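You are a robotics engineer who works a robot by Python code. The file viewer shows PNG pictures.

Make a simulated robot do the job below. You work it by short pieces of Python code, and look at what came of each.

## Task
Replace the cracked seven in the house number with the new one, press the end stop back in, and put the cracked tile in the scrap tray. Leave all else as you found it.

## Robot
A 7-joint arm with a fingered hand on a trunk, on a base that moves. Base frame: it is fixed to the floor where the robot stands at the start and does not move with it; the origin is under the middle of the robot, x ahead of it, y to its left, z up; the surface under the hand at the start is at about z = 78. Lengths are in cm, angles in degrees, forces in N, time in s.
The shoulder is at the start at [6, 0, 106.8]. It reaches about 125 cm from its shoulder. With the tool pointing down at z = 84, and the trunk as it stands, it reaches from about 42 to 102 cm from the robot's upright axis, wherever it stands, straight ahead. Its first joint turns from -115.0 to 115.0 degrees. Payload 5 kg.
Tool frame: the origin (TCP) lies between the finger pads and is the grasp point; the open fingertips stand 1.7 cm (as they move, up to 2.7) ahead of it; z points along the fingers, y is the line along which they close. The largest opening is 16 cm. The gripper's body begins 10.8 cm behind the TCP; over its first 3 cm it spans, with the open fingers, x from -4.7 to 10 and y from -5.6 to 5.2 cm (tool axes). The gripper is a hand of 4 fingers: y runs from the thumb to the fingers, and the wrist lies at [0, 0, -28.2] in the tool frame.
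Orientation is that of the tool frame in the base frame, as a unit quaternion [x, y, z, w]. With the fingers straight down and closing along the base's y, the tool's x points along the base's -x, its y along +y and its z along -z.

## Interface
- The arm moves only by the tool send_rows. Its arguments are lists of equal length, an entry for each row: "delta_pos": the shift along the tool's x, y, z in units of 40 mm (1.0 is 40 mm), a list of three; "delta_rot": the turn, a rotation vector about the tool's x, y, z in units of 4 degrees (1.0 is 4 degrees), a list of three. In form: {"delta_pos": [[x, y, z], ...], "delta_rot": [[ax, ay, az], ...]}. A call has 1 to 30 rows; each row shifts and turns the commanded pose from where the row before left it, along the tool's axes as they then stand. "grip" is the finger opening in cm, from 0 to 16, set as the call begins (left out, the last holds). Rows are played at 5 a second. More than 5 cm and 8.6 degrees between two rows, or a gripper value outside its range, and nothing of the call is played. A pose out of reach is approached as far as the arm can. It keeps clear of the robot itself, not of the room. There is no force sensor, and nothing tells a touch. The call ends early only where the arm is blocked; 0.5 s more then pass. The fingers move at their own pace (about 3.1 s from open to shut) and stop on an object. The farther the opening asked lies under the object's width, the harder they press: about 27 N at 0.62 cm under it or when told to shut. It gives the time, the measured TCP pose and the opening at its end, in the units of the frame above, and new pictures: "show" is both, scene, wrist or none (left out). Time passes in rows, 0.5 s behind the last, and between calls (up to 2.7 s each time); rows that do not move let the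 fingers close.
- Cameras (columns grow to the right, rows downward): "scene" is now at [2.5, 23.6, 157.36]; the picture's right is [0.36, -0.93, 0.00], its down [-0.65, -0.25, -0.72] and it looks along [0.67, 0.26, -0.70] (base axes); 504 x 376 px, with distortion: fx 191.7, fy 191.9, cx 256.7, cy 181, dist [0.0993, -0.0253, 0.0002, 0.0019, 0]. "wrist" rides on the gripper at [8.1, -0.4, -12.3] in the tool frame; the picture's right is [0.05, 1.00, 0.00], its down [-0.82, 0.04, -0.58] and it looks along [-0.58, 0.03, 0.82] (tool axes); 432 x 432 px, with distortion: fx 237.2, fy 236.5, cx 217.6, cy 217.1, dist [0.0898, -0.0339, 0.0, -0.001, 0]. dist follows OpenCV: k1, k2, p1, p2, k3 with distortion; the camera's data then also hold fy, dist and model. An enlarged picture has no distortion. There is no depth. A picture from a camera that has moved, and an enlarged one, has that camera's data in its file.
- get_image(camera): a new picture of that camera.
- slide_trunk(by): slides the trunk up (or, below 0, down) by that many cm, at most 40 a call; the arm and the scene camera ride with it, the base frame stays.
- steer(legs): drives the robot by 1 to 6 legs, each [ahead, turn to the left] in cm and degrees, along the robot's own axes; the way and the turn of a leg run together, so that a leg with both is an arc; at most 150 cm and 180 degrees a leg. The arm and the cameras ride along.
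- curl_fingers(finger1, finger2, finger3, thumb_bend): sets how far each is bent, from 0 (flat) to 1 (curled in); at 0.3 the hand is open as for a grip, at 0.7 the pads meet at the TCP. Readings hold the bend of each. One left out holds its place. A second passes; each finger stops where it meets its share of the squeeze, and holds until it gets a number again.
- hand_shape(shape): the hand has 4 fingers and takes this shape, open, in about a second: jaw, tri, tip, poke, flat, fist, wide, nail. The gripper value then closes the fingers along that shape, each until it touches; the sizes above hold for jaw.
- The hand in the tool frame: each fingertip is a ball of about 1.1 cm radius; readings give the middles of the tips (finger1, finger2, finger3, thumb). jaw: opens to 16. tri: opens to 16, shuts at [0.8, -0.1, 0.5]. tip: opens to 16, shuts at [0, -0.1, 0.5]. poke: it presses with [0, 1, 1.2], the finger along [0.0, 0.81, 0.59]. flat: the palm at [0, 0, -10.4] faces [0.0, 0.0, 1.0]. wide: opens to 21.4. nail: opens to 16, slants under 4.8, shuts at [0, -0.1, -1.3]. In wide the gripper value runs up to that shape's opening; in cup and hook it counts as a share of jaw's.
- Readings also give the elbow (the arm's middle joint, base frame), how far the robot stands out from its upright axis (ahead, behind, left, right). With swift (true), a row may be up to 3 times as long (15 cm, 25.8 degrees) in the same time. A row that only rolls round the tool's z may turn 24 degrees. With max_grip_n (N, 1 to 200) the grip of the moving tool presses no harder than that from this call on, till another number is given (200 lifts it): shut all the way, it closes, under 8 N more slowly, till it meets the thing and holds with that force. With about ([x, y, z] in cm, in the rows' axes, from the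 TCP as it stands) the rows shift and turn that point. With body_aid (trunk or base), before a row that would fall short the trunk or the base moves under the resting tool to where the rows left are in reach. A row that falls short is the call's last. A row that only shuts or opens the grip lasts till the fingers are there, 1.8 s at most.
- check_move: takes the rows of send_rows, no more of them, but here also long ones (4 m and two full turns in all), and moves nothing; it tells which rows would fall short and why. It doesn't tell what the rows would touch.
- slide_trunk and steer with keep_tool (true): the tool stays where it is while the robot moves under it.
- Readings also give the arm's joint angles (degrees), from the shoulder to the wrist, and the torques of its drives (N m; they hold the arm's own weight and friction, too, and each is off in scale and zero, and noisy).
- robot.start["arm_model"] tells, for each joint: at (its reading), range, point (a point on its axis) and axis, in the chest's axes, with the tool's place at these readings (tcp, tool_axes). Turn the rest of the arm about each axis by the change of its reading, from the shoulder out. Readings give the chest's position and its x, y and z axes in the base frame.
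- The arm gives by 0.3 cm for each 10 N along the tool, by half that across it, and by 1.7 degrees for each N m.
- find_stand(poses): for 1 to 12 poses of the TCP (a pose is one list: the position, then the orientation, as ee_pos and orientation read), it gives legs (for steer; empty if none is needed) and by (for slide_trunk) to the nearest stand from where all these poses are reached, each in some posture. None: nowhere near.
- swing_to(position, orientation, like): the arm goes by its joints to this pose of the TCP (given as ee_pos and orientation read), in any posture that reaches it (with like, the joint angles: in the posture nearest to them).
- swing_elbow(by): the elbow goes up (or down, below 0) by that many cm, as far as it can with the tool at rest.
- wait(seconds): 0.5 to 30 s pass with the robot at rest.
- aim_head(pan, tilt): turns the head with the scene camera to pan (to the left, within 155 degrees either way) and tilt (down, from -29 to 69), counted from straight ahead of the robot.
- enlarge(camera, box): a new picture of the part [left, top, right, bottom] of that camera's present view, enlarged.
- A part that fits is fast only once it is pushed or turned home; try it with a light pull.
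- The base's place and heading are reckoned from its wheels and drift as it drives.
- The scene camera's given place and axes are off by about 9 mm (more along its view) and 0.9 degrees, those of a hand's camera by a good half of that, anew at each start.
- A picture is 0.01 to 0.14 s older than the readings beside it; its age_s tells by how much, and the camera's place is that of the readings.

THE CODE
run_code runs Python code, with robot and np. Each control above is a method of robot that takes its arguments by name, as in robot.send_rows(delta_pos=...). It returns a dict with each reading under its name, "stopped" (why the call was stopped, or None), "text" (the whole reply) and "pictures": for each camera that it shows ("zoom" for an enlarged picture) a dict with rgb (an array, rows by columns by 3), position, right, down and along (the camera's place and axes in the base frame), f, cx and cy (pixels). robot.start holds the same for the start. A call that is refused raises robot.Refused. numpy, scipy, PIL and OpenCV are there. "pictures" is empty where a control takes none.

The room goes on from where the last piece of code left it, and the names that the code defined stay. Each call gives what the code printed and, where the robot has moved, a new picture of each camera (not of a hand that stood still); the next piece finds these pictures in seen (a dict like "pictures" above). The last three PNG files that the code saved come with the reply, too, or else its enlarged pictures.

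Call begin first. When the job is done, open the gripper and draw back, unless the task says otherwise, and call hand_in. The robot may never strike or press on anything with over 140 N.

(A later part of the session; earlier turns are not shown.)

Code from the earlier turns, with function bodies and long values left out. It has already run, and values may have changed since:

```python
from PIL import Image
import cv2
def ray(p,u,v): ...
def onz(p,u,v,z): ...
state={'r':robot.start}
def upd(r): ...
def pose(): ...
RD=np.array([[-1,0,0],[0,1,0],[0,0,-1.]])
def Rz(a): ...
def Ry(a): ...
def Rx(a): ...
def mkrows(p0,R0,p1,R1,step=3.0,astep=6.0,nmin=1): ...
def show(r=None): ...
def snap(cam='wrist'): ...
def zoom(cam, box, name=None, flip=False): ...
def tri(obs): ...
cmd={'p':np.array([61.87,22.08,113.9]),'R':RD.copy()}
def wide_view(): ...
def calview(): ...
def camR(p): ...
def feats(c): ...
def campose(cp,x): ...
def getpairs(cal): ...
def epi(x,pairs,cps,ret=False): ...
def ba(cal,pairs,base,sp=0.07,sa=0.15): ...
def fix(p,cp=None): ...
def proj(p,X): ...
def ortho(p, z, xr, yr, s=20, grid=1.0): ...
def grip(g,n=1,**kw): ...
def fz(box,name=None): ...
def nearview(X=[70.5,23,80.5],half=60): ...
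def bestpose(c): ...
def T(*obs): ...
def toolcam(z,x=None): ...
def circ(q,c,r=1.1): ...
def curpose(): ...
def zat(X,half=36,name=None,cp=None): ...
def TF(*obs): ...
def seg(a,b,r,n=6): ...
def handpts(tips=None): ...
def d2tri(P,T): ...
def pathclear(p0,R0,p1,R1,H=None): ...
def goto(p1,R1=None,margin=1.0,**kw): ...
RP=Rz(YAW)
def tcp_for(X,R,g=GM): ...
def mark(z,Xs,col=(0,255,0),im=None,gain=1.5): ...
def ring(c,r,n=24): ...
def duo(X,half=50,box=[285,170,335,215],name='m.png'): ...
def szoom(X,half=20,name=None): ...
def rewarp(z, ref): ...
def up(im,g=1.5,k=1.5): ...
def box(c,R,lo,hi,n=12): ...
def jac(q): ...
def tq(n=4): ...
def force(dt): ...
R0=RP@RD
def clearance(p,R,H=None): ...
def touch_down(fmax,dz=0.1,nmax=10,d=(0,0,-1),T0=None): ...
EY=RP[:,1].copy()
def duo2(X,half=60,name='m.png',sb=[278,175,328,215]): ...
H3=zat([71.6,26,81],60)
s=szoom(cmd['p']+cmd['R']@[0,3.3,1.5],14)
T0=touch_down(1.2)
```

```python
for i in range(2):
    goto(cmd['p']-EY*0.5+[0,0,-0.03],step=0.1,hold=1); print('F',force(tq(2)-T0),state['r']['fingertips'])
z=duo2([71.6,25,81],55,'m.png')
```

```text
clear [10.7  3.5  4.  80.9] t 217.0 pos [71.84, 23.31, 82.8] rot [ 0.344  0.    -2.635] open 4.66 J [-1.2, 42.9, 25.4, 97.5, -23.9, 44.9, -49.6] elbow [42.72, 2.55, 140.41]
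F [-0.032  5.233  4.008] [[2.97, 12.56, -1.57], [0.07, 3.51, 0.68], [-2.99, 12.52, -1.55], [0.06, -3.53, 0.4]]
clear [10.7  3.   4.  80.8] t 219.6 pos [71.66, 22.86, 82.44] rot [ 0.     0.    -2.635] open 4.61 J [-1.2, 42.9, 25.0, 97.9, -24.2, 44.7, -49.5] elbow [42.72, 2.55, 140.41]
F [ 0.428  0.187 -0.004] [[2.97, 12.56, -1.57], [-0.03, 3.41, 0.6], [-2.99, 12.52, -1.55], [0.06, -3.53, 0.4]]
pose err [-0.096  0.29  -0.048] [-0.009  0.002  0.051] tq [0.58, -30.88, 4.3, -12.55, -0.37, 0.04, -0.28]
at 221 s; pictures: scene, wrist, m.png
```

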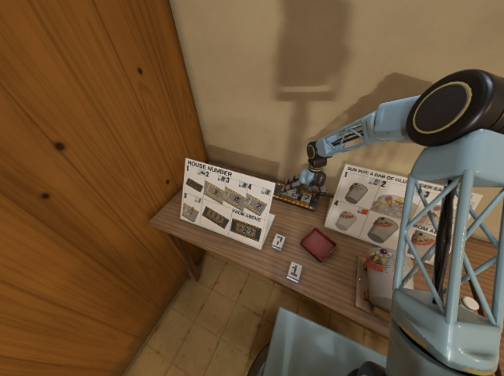

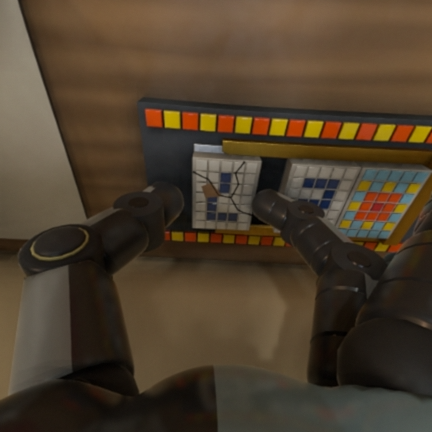

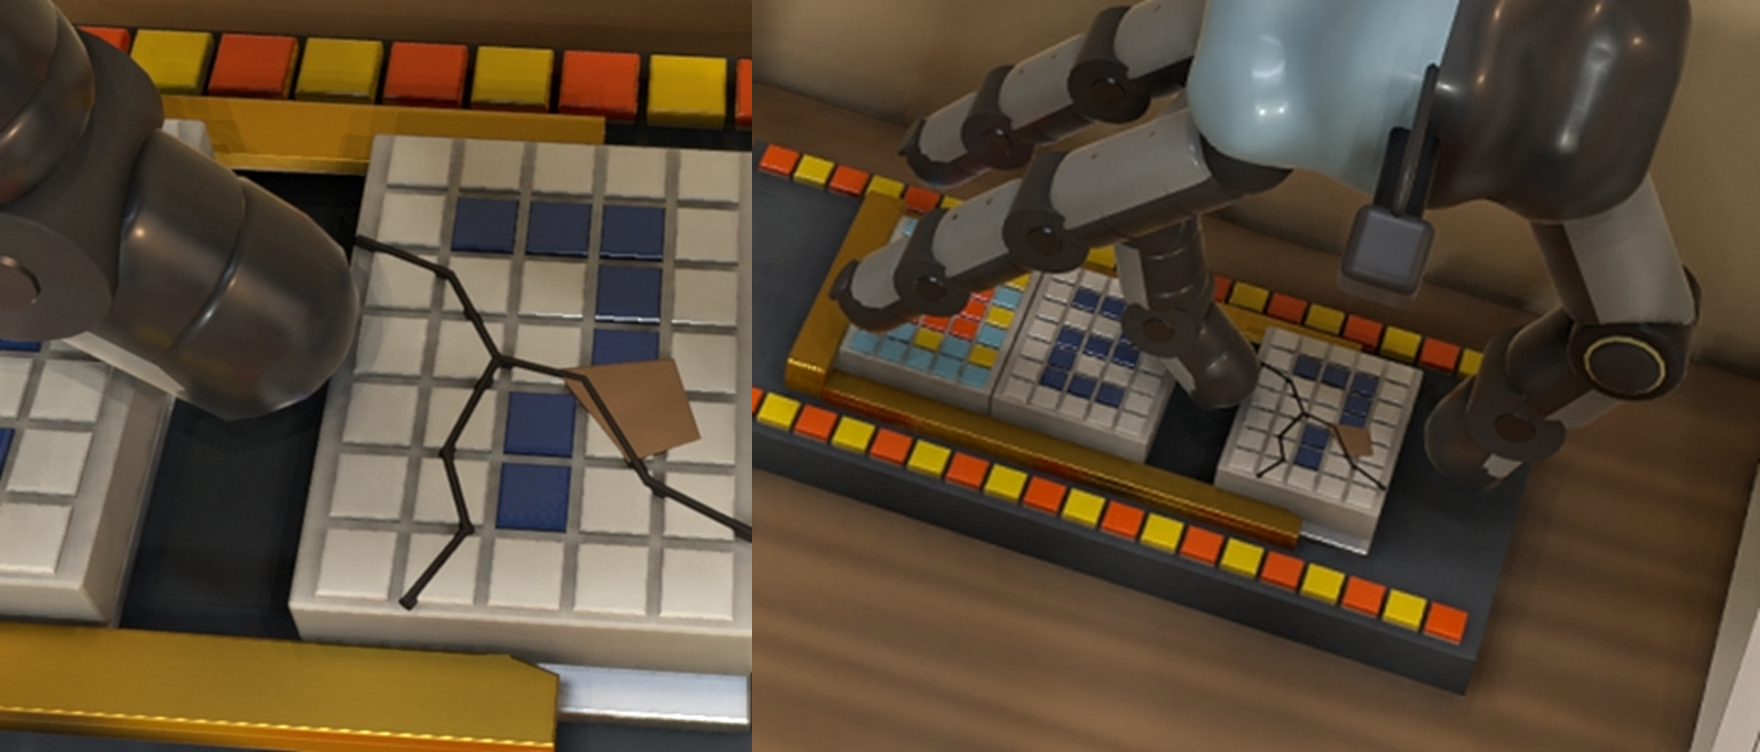

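```python
print(cmd['p'])
goto(cmd['p']-EY*0.3+[0.03,0,-0.25],step=0.1,hold=1); print('F',force(tq(2)-T0))
goto(cmd['p']-EY*0.7+[0.03,0,-0.4],step=0.12,hold=1); print('F',force(tq(2)-T0))
goto(cmd['p']-EY*0.7,step=0.12,hold=1); print('F',force(tq(2)-T0))
z=duo2([71.6,22.5,81],60,'m.png')
```

```text
[71.802 22.501 82.54 ]
clear [10.7  2.7  4.  80.6] t 222.2 pos [71.81, 22.31, 82.15] rot [ 0.     0.    -2.635] open 4.41 J [-0.9, 43.1, 24.9, 98.0, -24.2, 44.5, -49.7] elbow [42.74, 2.42, 140.63]
F [ 0.317  0.032 -0.297]
clear [10.7  2.   4.  80.2] t 225.1 pos [71.85, 21.6, 81.85] rot [-0.115  0.    -2.635] open 4.6 J [-0.4, 43.1, 24.8, 98.4, -24.4, 44.0, -50.1] elbow [43.0, 2.12, 140.73]
F [ 0.308  0.382 -0.009]
clear [10.8  1.3  4.  80.2] t 227.6 pos [71.73, 20.83, 81.79] rot [-0.115  0.    -2.635] open 4.6 J [0.2, 42.9, 24.7, 99.0, -24.4, 43.7, -50.6] elbow [42.84, 1.76, 140.53]
F [0.427 0.291 0.015]
pose err [-0.085  0.085 -0.09 ] [-0.029  0.021  0.077] tq [0.75, -30.66, 4.15, -12.47, -0.2, 0.04, -0.27]
at 229 s; pictures: scene, wrist, m.png
```

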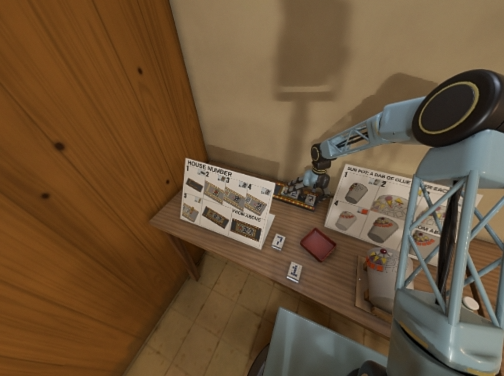

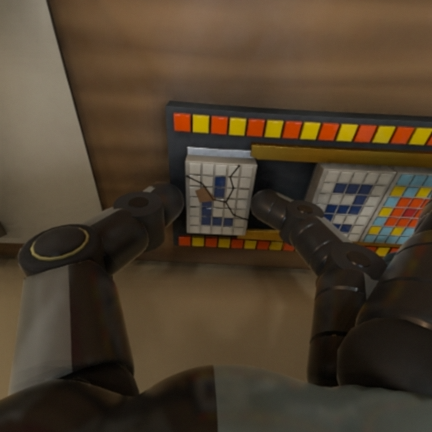

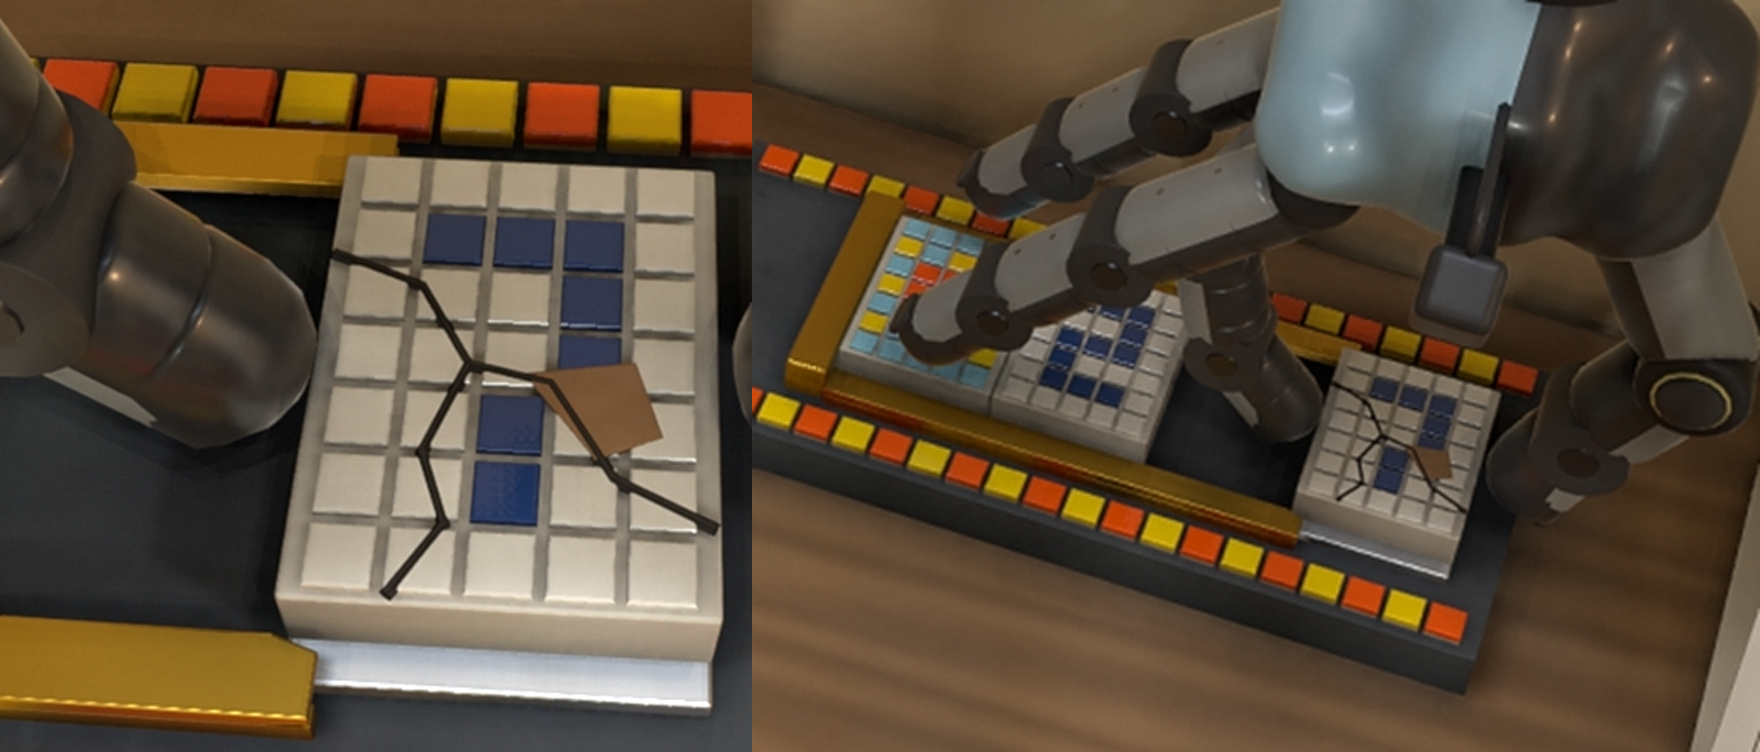

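```python
def d2seg(P,a,b):
    a=np.array(a,float);e=np.array(b,float)-a; t=np.clip((P-a)@e/(e@e),0,1); return np.linalg.norm(P-a-np.outer(t,e),axis=1)
def clearance(p,R,H=None):
    H=handpts() if H is None else H; W=p+H[:,:3]@R.T; r=H[:,3]; XZ=W[:,[0,2]]
    d1=np.hypot(d2tri(XZ,[(38.5,78),(54,105),(58.3,78)]),np.maximum(35.5-W[:,1],0))-r
    ye=12.3-0.05*np.clip(W[:,0]-59,0,15)
    d2=np.hypot(np.minimum(d2seg(XZ,(59,78),(74.4,104.5)),d2seg(XZ,(59,78.3),(78.3,78.3))),np.maximum(W[:,1]-ye,0))-r
    d3=np.hypot(d2tri(XZ,[(59,78),(74.4,104.5),(78.3,78)]),np.maximum(W[:,1]-8,0))-r
    return np.array([d1.min(),min(d2.min(),d3.min()),(81.3-W[:,0]-r).min(),(W[:,2]-r).min()])
goto(cmd['p']-EY*0.55,step=0.1,hold=1); print('F',force(tq(2)-T0))
RG=RP@Rx(2.5)@RD
fp=cmd['p']+cmd['R']@[0,3.3,0.6]+EY*0.1
goto(tcp_for(fp,RG,np.array([0,3.3,0.6])),RG,step=0.1,astep=0.6,hold=1)
T0=touch_down(1.2,nmax=8)
z=duo2([71.6,21,81],62,'m.png',sb=[285,175,335,215])
```

```text
clear [10.9  2.8  4.  80.2] t 230.0 pos [71.66, 20.48, 81.72] rot [-0.115  0.    -2.635] open 4.6 J [0.6, 42.8, 24.7, 99.1, -24.4, 43.5, -51.0] elbow [42.84, 1.5, 140.61]
F [0.325 0.177 0.702]
clear [11.   2.1  4.  79.9] t 232.5 pos [71.66, 20.51, 81.68] rot [ 2.523  0.115 -2.752] open 4.6 J [2.7, 42.9, 26.3, 99.9, -23.1, 41.9, -52.7] elbow [42.89, 0.19, 140.82]
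[71.758 20.331 81.645] err [-0.137  0.148 -0.116] F [ 0.119 -0.026  0.006]
[71.758 20.331 81.545] err [-0.12   0.095 -0.131] F [-0.087 -0.042 -0.181]
[71.758 20.331 81.445] err [-0.115  0.099 -0.063] F [-0.099 -0.06  -0.352]
[71.758 20.331 81.345] err [-0.118  0.178  0.035] F [ 1.213 -0.843  1.443]
pose err [-0.118  0.178  0.035] [0.016 0.082 0.001] tq [0.25, -29.72, 5.37, -10.74, 0.07, -0.07, -0.32]
at 240 s; pictures: scene, wrist, m.png
```

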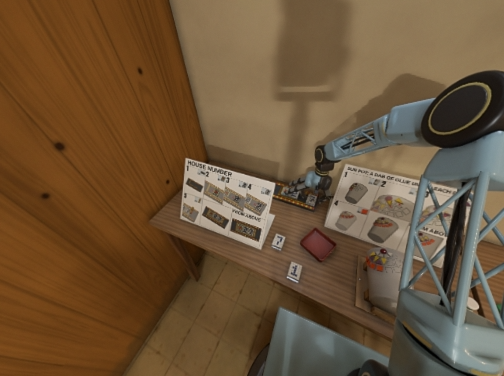

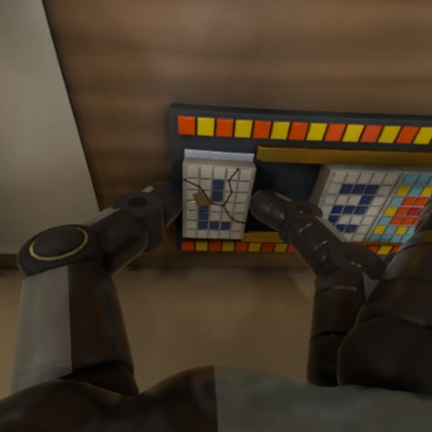

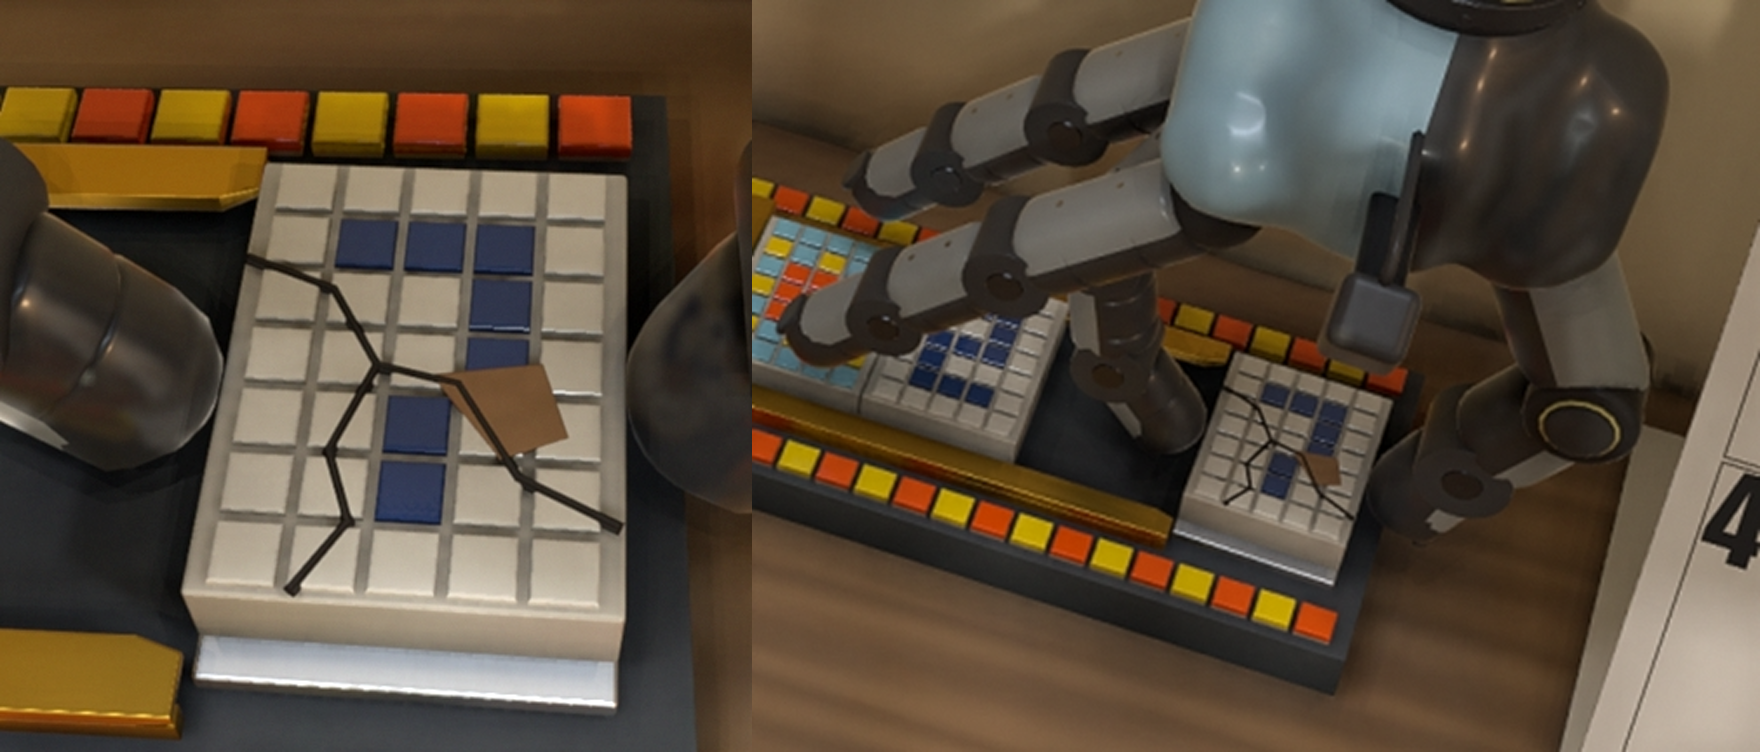

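```python
OUTimg=zat([71.6,21,80],90); OUTpose=curpose()
goto(cmd['p']+[0.03,-0.12,0.08],step=0.1,hold=1)
r=grip(3.7,n=5,max_grip_n=10); print('F',force(tq(2)-T0))
CRimg=zat([71.6,21,80],90); CRpose=curpose(); CRcmd=(cmd['p'].copy(),cmd['R'].copy())
goto(cmd['p']+[0,-0.03,0.8],step=0.15,hold=1); print('F',force(tq(2)-T0), state['r']['fingertips'])
z=duo2([71.6,21,81],62,'m.png',sb=[285,175,335,215])
```

```text
clear [11.   1.9  4.1 79.5] t 241.3 pos [71.66, 20.52, 81.31] rot [ 2.408  0.115 -2.752] open 4.63 J [2.7, 43.1, 26.2, 99.9, -23.1, 41.6, -52.7] elbow [42.71, 0.05, 140.74]
open 3.95 tips [[2.95, 10.24, 0.16], [0.02, 3.03, 0.61], [-2.96, 10.46, -0.05], [-0.04, -3.21, 0.36]] bend [0.2, 0.6, 0.16, 0.6]
F [0.321 2.621 2.624]
clear [11.3  1.9  4.1 79.7] t 245.6 pos [71.71, 20.39, 82.1] rot [ 2.523  0.    -2.867] open 3.95 J [2.9, 42.5, 26.4, 99.9, -22.9, 42.2, -53.0] elbow [42.46, 0.0, 140.87]
F [-0.028 -0.009 -0.567] [[3.01, 9.77, 0.38], [0.02, 3.03, 0.61], [-3.0, 10.21, 0.15], [-0.04, -3.21, 0.36]]
pose err [-0.147  0.151 -0.078] [ 0.024  0.038 -0.024] tq [0.21, -30.46, 4.57, -12.87, -0.09, -0.08, -0.2]
at 247 s; pictures: scene, wrist, m.png
```

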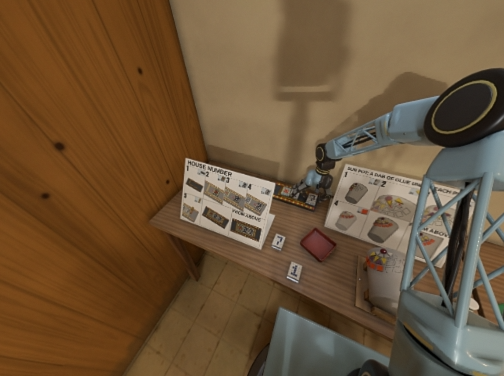

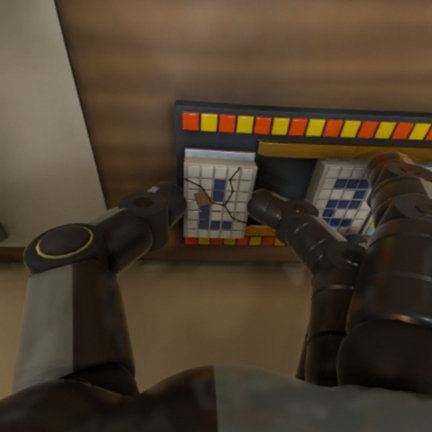

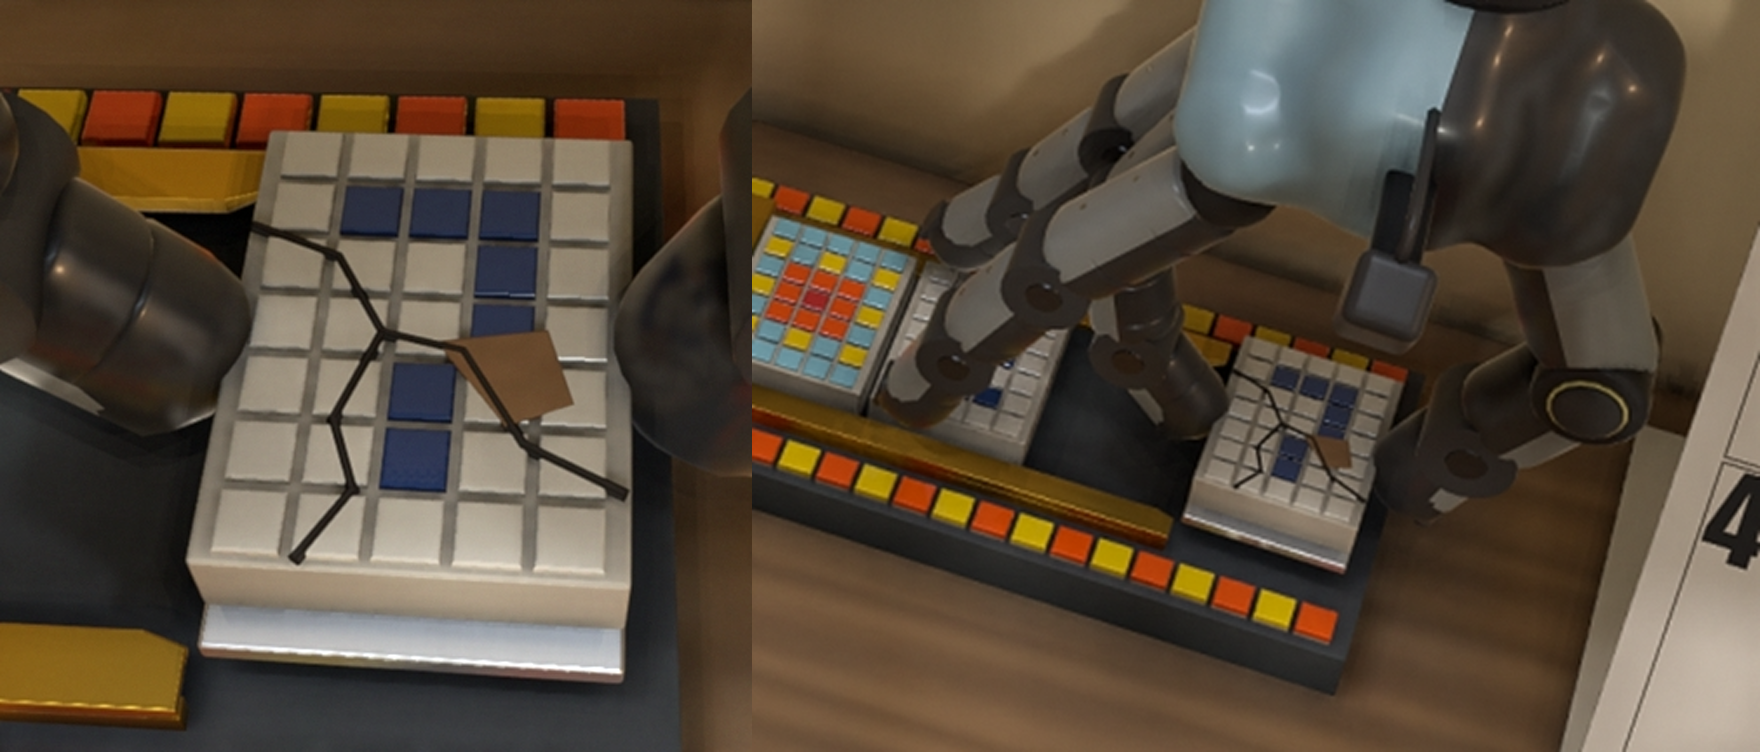

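```python
goto(cmd['p']+[0,0,2],step=0.5)
goto([68,21.5,89],step=1.5)
TR=[TF((1016,62),(141,451),(610,474),(1021,481),(512,16)),TF((1064,96),(201,496),(652,514),(1069,515),(582,13)),TF((1040,143),(177,549),(626,560),(1048,560),(595,93)),TF((991,112),(121,510),(581,524),(1003,529),(534,95))]
for t in TR: print(t)
TC=np.mean([t[0] for t in TR],0); print(TC)
goto([58,20,89],step=2)
goto([52,17,89],step=2,hold=1)
z=zat(TC,110); Image.fromarray(ortho(z,TC[2],(40,62),(2,26),36,grid=2)).save('m.png')
```

```text
clear [11.5  2.   4.1 80.5] t 247.9 pos [71.65, 20.38, 84.05] rot [ 2.523  0.    -2.867] open 3.95 J [3.4, 41.1, 27.2, 99.6, -22.1, 44.0, -53.5] elbow [41.78, -0.33, 141.82]
clear [ 8.5  1.7  4.2 82.7] t 249.4 pos [67.97, 21.47, 88.78] rot [ 2.408  0.115 -2.752] open 3.95 J [3.8, 34.9, 29.2, 104.0, -19.8, 45.4, -52.5] elbow [37.53, 0.01, 145.49]
(array([42.229, 12.364, 81.81 ]), [0.15, 0.27, 0.02, 0.33, 0.37])
(array([46.863, 21.043, 79.39 ]), [0.34, 0.17, 0.07, 0.4, 0.38])
(array([55.754, 16.16 , 78.747]), [0.34, 0.22, 0.21, 0.19, 0.35])
(array([50.365,  7.159, 80.656]), [0.2, 0.51, 0.28, 0.24, 0.45])
[48.803 14.181 80.151]
clear [ 4.1  1.7  8.3 87.2] t 251.1 pos [58.0, 19.97, 88.9] rot [ 2.523 -0.115 -2.752] open 3.95 J [5.8, 26.3, 30.8, 119.1, -17.8, 38.2, -50.9] elbow [31.34, -0.5, 149.96]
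clear [ 4.5  6.5 18.1 87.2] t 252.5 pos [52.01, 17.03, 88.72] rot [ 2.523 -0.115 -2.752] open 4.03 J [9.4, 20.7, 32.4, 128.4, -15.5, 33.9, -53.1] elbow [26.9, -1.13, 152.3]
at 252 s; pictures: scene, wrist, m.png
```

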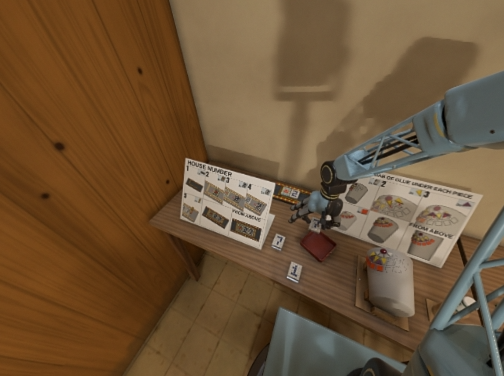

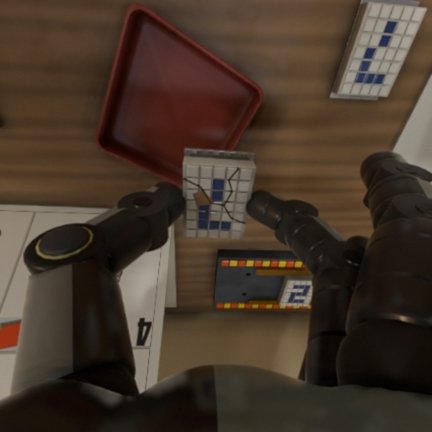

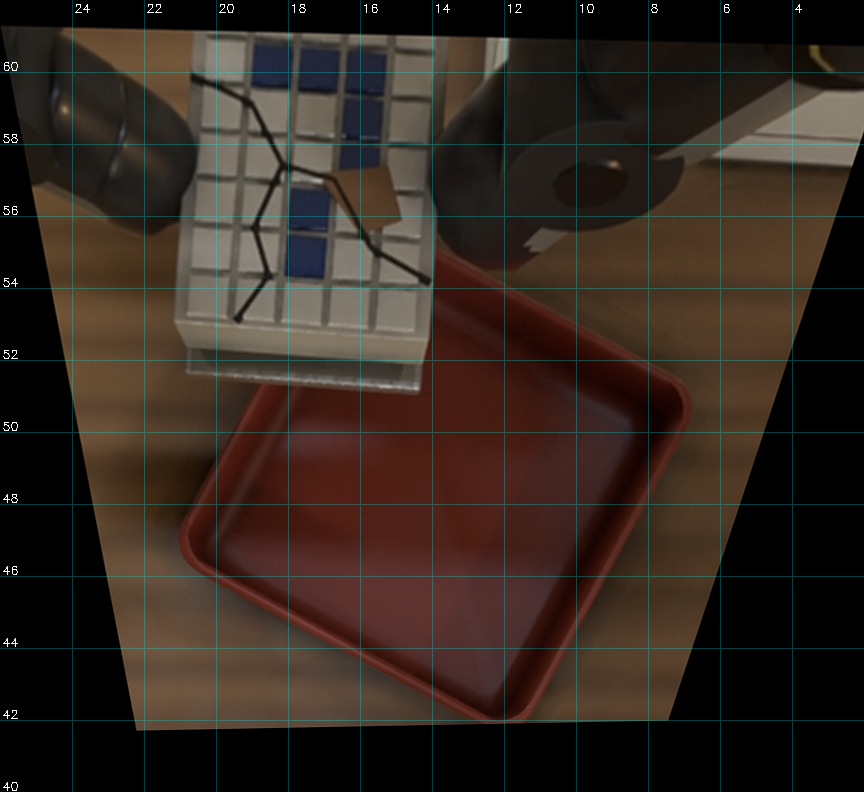

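```python
RY=Rz(15)@Rx(1.5)@RD
goto([48.9,14.05,85],RY,step=1.5,astep=4)
goto([48.9,14.05,82.6],RY,step=0.6,hold=1)
r=upd(robot.curl_fingers(finger1=0,finger3=0)); r=upd(robot.wait(seconds=1)); print(r['fingertips'],r['bend'],r['opening'])
z=duo([48.9,14,80],100,[295,215,345,265])
```

```text
clear [ 7.   9.8 24.  83.2] t 253.9 pos [48.81, 14.24, 84.97] rot [ 1.493  0.    14.818] open 4.03 J [13.3, 22.9, 34.7, 134.2, -24.2, 28.6, -64.1] elbow [28.78, -2.79, 151.43]
clear [ 9.2  8.7 26.2 80.8] t 255.1 pos [48.94, 14.17, 82.4] rot [ 1.494  0.345 15.287] open 4.03 J [10.5, 25.7, 31.6, 134.4, -27.5, 25.9, -61.7] elbow [30.8, -2.22, 149.94]
[[3.01, 11.26, -0.45], [-0.02, 2.91, 0.65], [-3.05, 10.62, -0.15], [-0.01, -3.26, 0.39]] [0.12, 0.61, 0.16, 0.6] 13.41
pose err [-0.002  0.107 -0.135] [ 0.021 -0.04   0.189] tq [0.24, -19.35, 2.48, -9.09, -0.2, -0.01, -0.27]
at 257 s; pictures: scene, wrist, m.png
```

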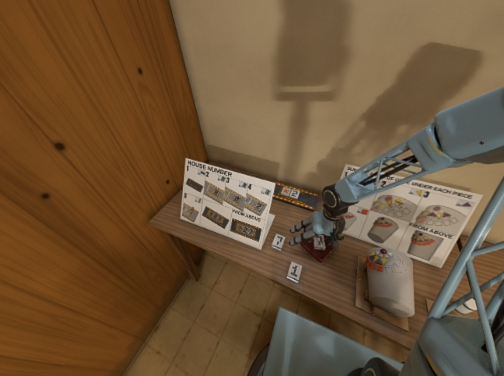

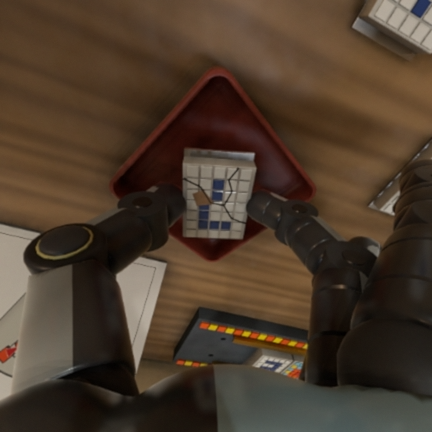

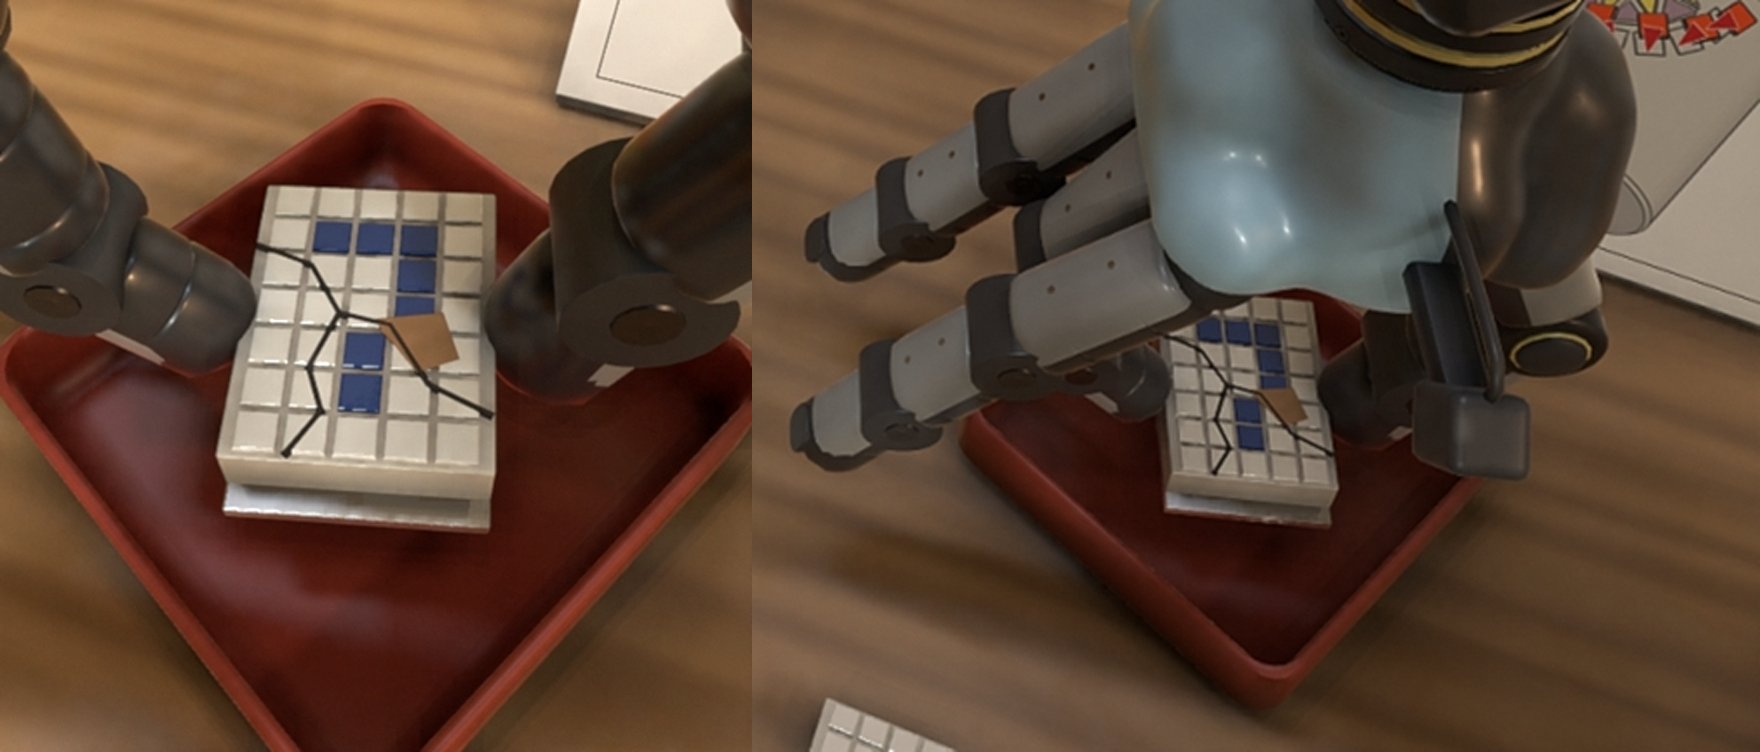

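```python
r=upd(robot.wait(seconds=2)); print(r['fingertips'],r['bend'],r['opening'])
r=upd(robot.curl_fingers(finger1=0,finger3=0)); print(r['fingertips'],r['bend'],r['opening'])
r=upd(robot.wait(seconds=2)); print(r['fingertips'],r['bend'],r['opening'])
goto([48.95,14.0,80.7],RY,step=0.3,hold=1)
T0=touch_down(1.0,nmax=10,dz=0.12)
print(state['r']['fingertips'])
z=duo([48.9,14,80],100,[295,215,345,265])
```

```text
[[3.01, 11.26, -0.45], [-0.02, 2.91, 0.65], [-3.05, 10.62, -0.15], [-0.01, -3.26, 0.39]] [0.12, 0.61, 0.16, 0.6] 13.41
[[3.04, 12.31, -1.41], [-0.02, 2.91, 0.65], [-3.05, 10.62, -0.15], [-0.01, -3.26, 0.39]] [0.04, 0.61, 0.16, 0.6] 14.46
[[3.05, 12.32, -1.47], [-0.02, 2.91, 0.65], [-3.05, 10.62, -0.15], [-0.01, -3.26, 0.39]] [0.03, 0.61, 0.16, 0.6] 14.54
clear [ 9.2  8.1 26.2 78.9] t 264.1 pos [48.99, 14.04, 80.69] rot [ 1.494  0.23  15.287] open 14.54 J [8.4, 27.5, 29.1, 134.6, -29.8, 23.7, -59.7] elbow [32.65, -1.7, 149.46]
[48.95 14.   80.58] err [0.049 0.019 0.103] F [ 0.37   0.069 -1.254]
[48.95 14.   80.46] err [0.04  0.122 0.009] F [ 0.319 -0.072 -1.307]
[48.95 14.   80.34] err [-0.019  0.142  0.031] F [ 0.212  0.054 -0.152]
[48.95 14.   80.22] err [-0.093  0.167  0.039] F [-0.036  0.281  1.421]
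[[3.02, 12.33, -1.36], [-0.02, 2.91, 0.65], [-3.05, 10.62, -0.15], [-0.01, -3.26, 0.39]]
pose err [-0.093  0.167  0.039] [-0.197 -0.057  0.154] tq [0.71, -19.65, 1.96, -7.67, -0.32, -0.1, -0.3]
at 272 s; pictures: scene, wrist, m.png
```

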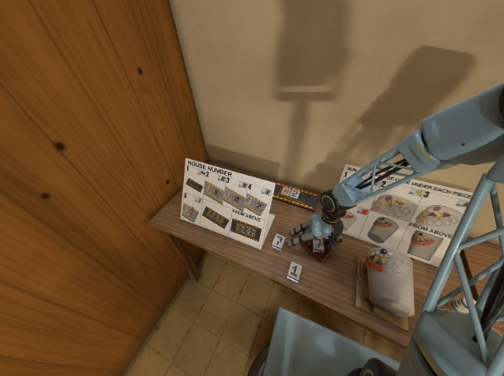

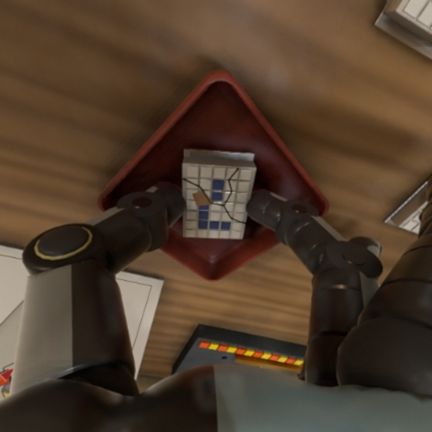

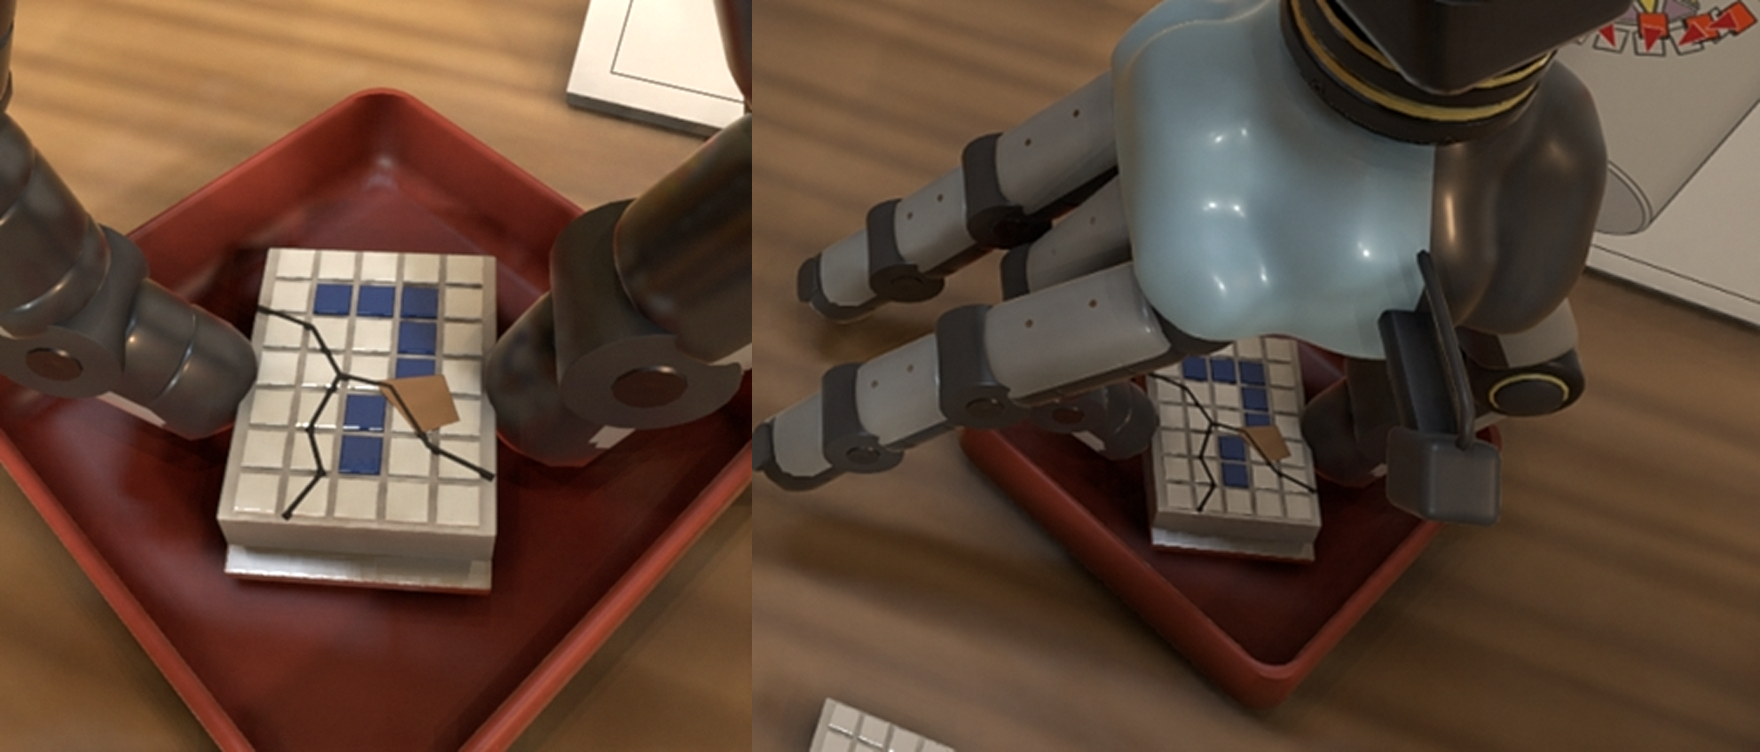

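```python
goto(cmd['p']+[0,0,0.05],step=0.1)
r=grip(4.8,n=4); print(r['shape'])
goto(cmd['p']+[0,0,3],step=0.6)
goto([47,17,90],step=2,hold=1)
z=duo([48.9,14,80],80,[295,215,345,265])
```

```text
clear [ 9.2  8.  26.2 78.4] t 272.7 pos [48.95, 14.22, 80.32] rot [ 1.15   0.115 15.174] open 14.44 J [7.5, 27.9, 28.3, 134.6, -30.5, 23.3, -58.9] elbow [32.99, -1.44, 149.45]
open 4.88 tips [[3.02, 12.33, -1.36], [0.01, 3.31, 0.6], [-3.06, 10.59, -0.11], [-0.02, -3.72, 0.38]] bend [0.04, 0.59, 0.17, 0.57]
tip
clear [ 9.3  7.9 26.2 78.6] t 275.7 pos [48.88, 14.27, 83.06] rot [ 1.379  0.    15.173] open 4.69 J [11.3, 24.9, 32.5, 134.4, -26.7, 26.6, -62.3] elbow [30.22, -2.45, 150.47]
clear [ 4.7  9.1 26.3 81.8] t 277.1 pos [46.82, 17.07, 89.89] rot [ 1.379  0.115 15.173] open 4.69 J [15.0, 16.7, 40.8, 133.9, -16.9, 34.2, -66.6] elbow [23.75, -1.66, 153.71]
pose err [-0.109 -0.001 -0.067] [-0.03  -0.077  0.169] tq [0.01, -14.31, 2.12, -11.8, -0.27, 0.06, -0.21]
at 277 s; pictures: scene, wrist, m.png
```

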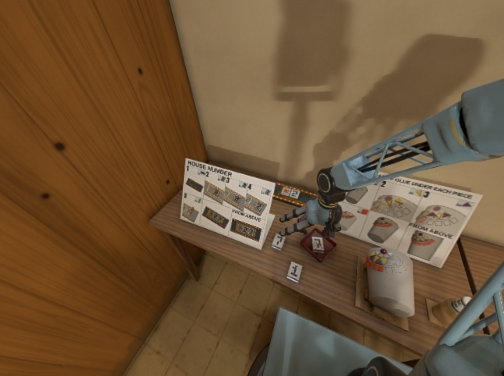

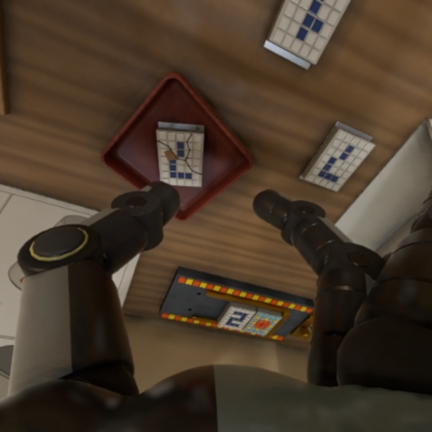

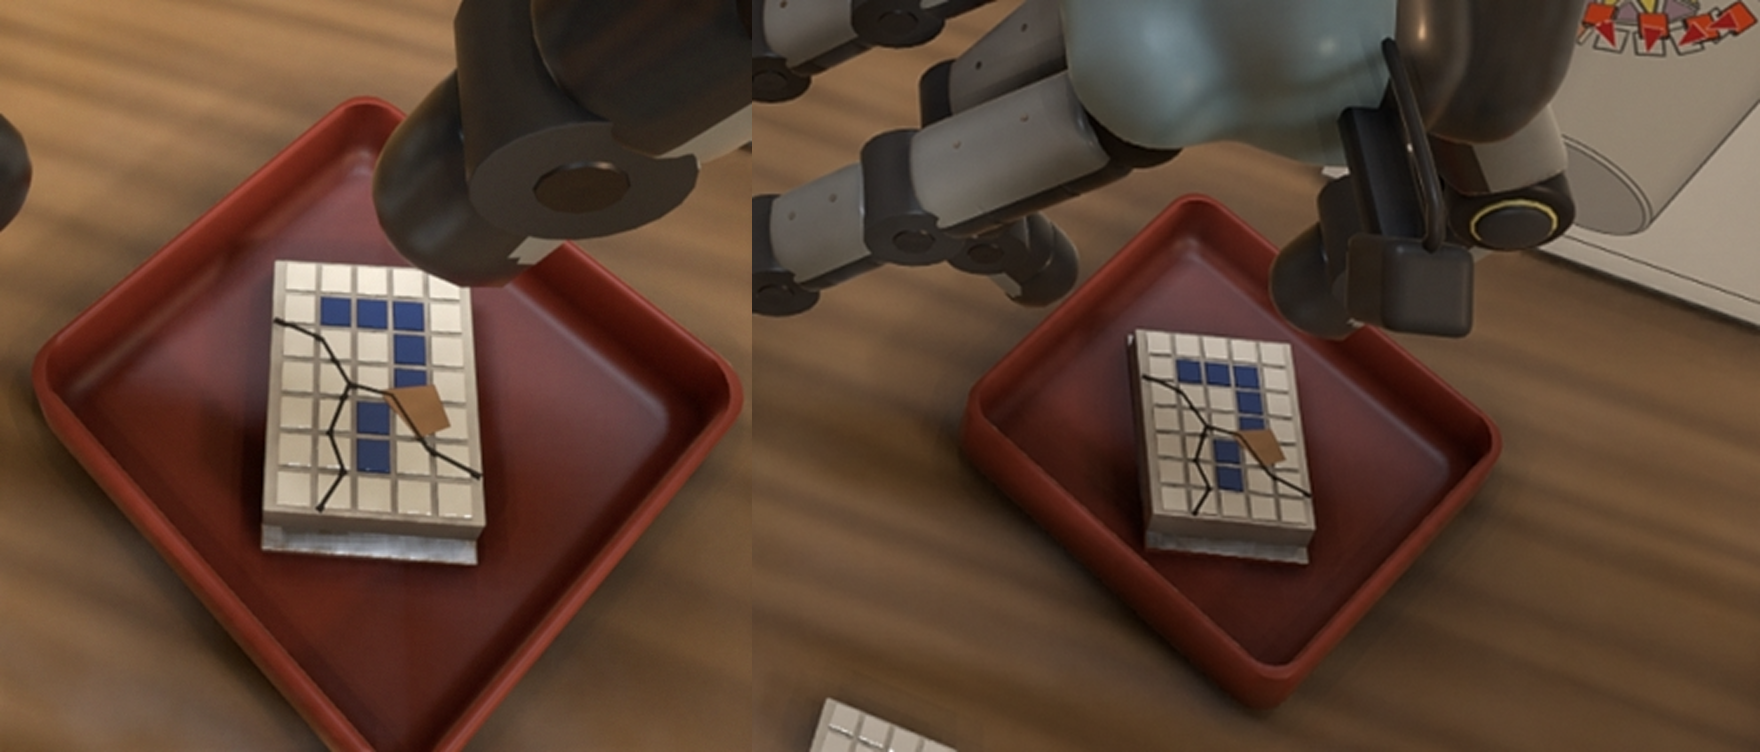

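```python
goto([48,18,94],step=2)
r=upd(robot.hand_shape(shape='tip')); grip(7,n=8)
RN=Rx(14)@Rz(87)@RD
print('wrist dir',-RN[:,2],'tool y',RN[:,1],'tool x',RN[:,0])
goto([48,18,94],Rz(87)@RD,check=True)
goto([48,18,94],Rz(87)@RD,astep=7)
goto([44.5,26,88],RN,check=True)
```

```text
clear [ 3.7 14.1 27.1 88.4] t 278.2 pos [47.95, 18.13, 94.04] rot [ 1.379  0.115 15.173] open 4.69 J [16.8, 13.7, 43.3, 130.6, -12.5, 39.8, -70.0] elbow [21.18, -1.47, 154.4]
open 6.97 tips [[3.02, 12.44, -1.49], [-0.03, 4.5, 0.59], [-2.97, 12.29, -1.28], [0.01, -4.68, 0.46]] bend [0.01, 0.53, 0.02, 0.53]
wrist dir [-0.    -0.242  0.97 ] tool y [-0.999  0.051  0.013] tool x [-0.052 -0.969 -0.242]
clear [ 4.1 12.8 24.9 92.1] every row is in reach
fingertips at the last pose, as now bent (base frame): [[35.3, 15.7, 95.5], [43.5, 18.3, 93.4], [35.8, 21.7, 95.3], [52.7, 17.8, 93.5]]
clear [ 4.1 12.8 24.9 92.1] t 284.7 pos [48.01, 18.12, 93.87] rot [ 0.506  0.    87.407] open 6.97 J [27.9, 17.8, 57.4, 130.3, -22.1, 42.2, -132.3] elbow [23.35, -4.71, 153.74]
clear [ 7.7 13.2 25.  86.2] every row is in reach
fingertips at the last pose, as now bent (base frame): [[31.8, 23.4, 88.9], [40.0, 26.4, 87.4], [32.3, 29.3, 90.1], [49.1, 25.9, 87.5]]
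at 285 s; pictures: scene, wrist
```

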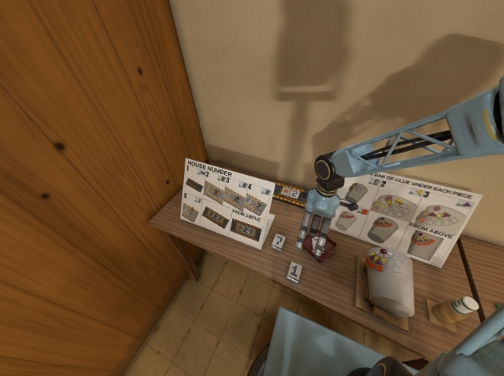

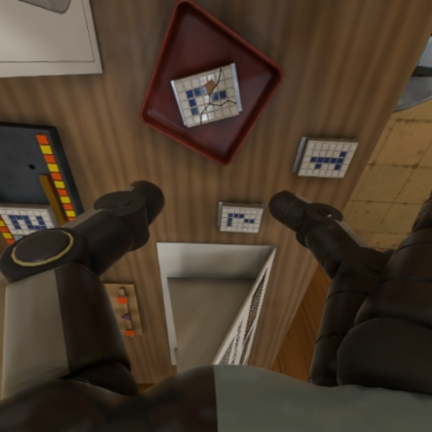

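```python
RN=Rz(-3)@Rx(9)@Rz(90)@RD
goto([44.4,25,88],RN,step=2,astep=4,hold=2)
N1=zat([44.3,29.6,79.3],50)
goto([44.4,28.9,84.5],RN,step=1,hold=2)
N2=zat([44.3,29.6,79.3],60)
Image.fromarray(np.hstack([ortho(N1,79.35,(40,49),(25,34),80),ortho(N2,79.35,(40,49),(25,34),80)])).save('m.png')
```

```text
clear [ 7.7 13.2 25.1 86.2] t 286.2 pos [44.4, 25.06, 87.88] rot [ 6.956 -7.082 86.881] open 6.98 J [19.1, 23.6, 54.0, 135.7, -25.7, 27.0, -122.7] elbow [28.16, -4.42, 151.6]
clear [ 3.6 16.7 28.5 82.7] t 288.0 pos [44.39, 28.95, 84.5] rot [ 6.956 -7.082 86.881] open 6.98 J [7.0, 27.8, 45.7, 133.7, -31.6, 23.7, -113.9] elbow [32.14, -0.08, 149.26]
at 288 s; pictures: scene, wrist, m.png
```

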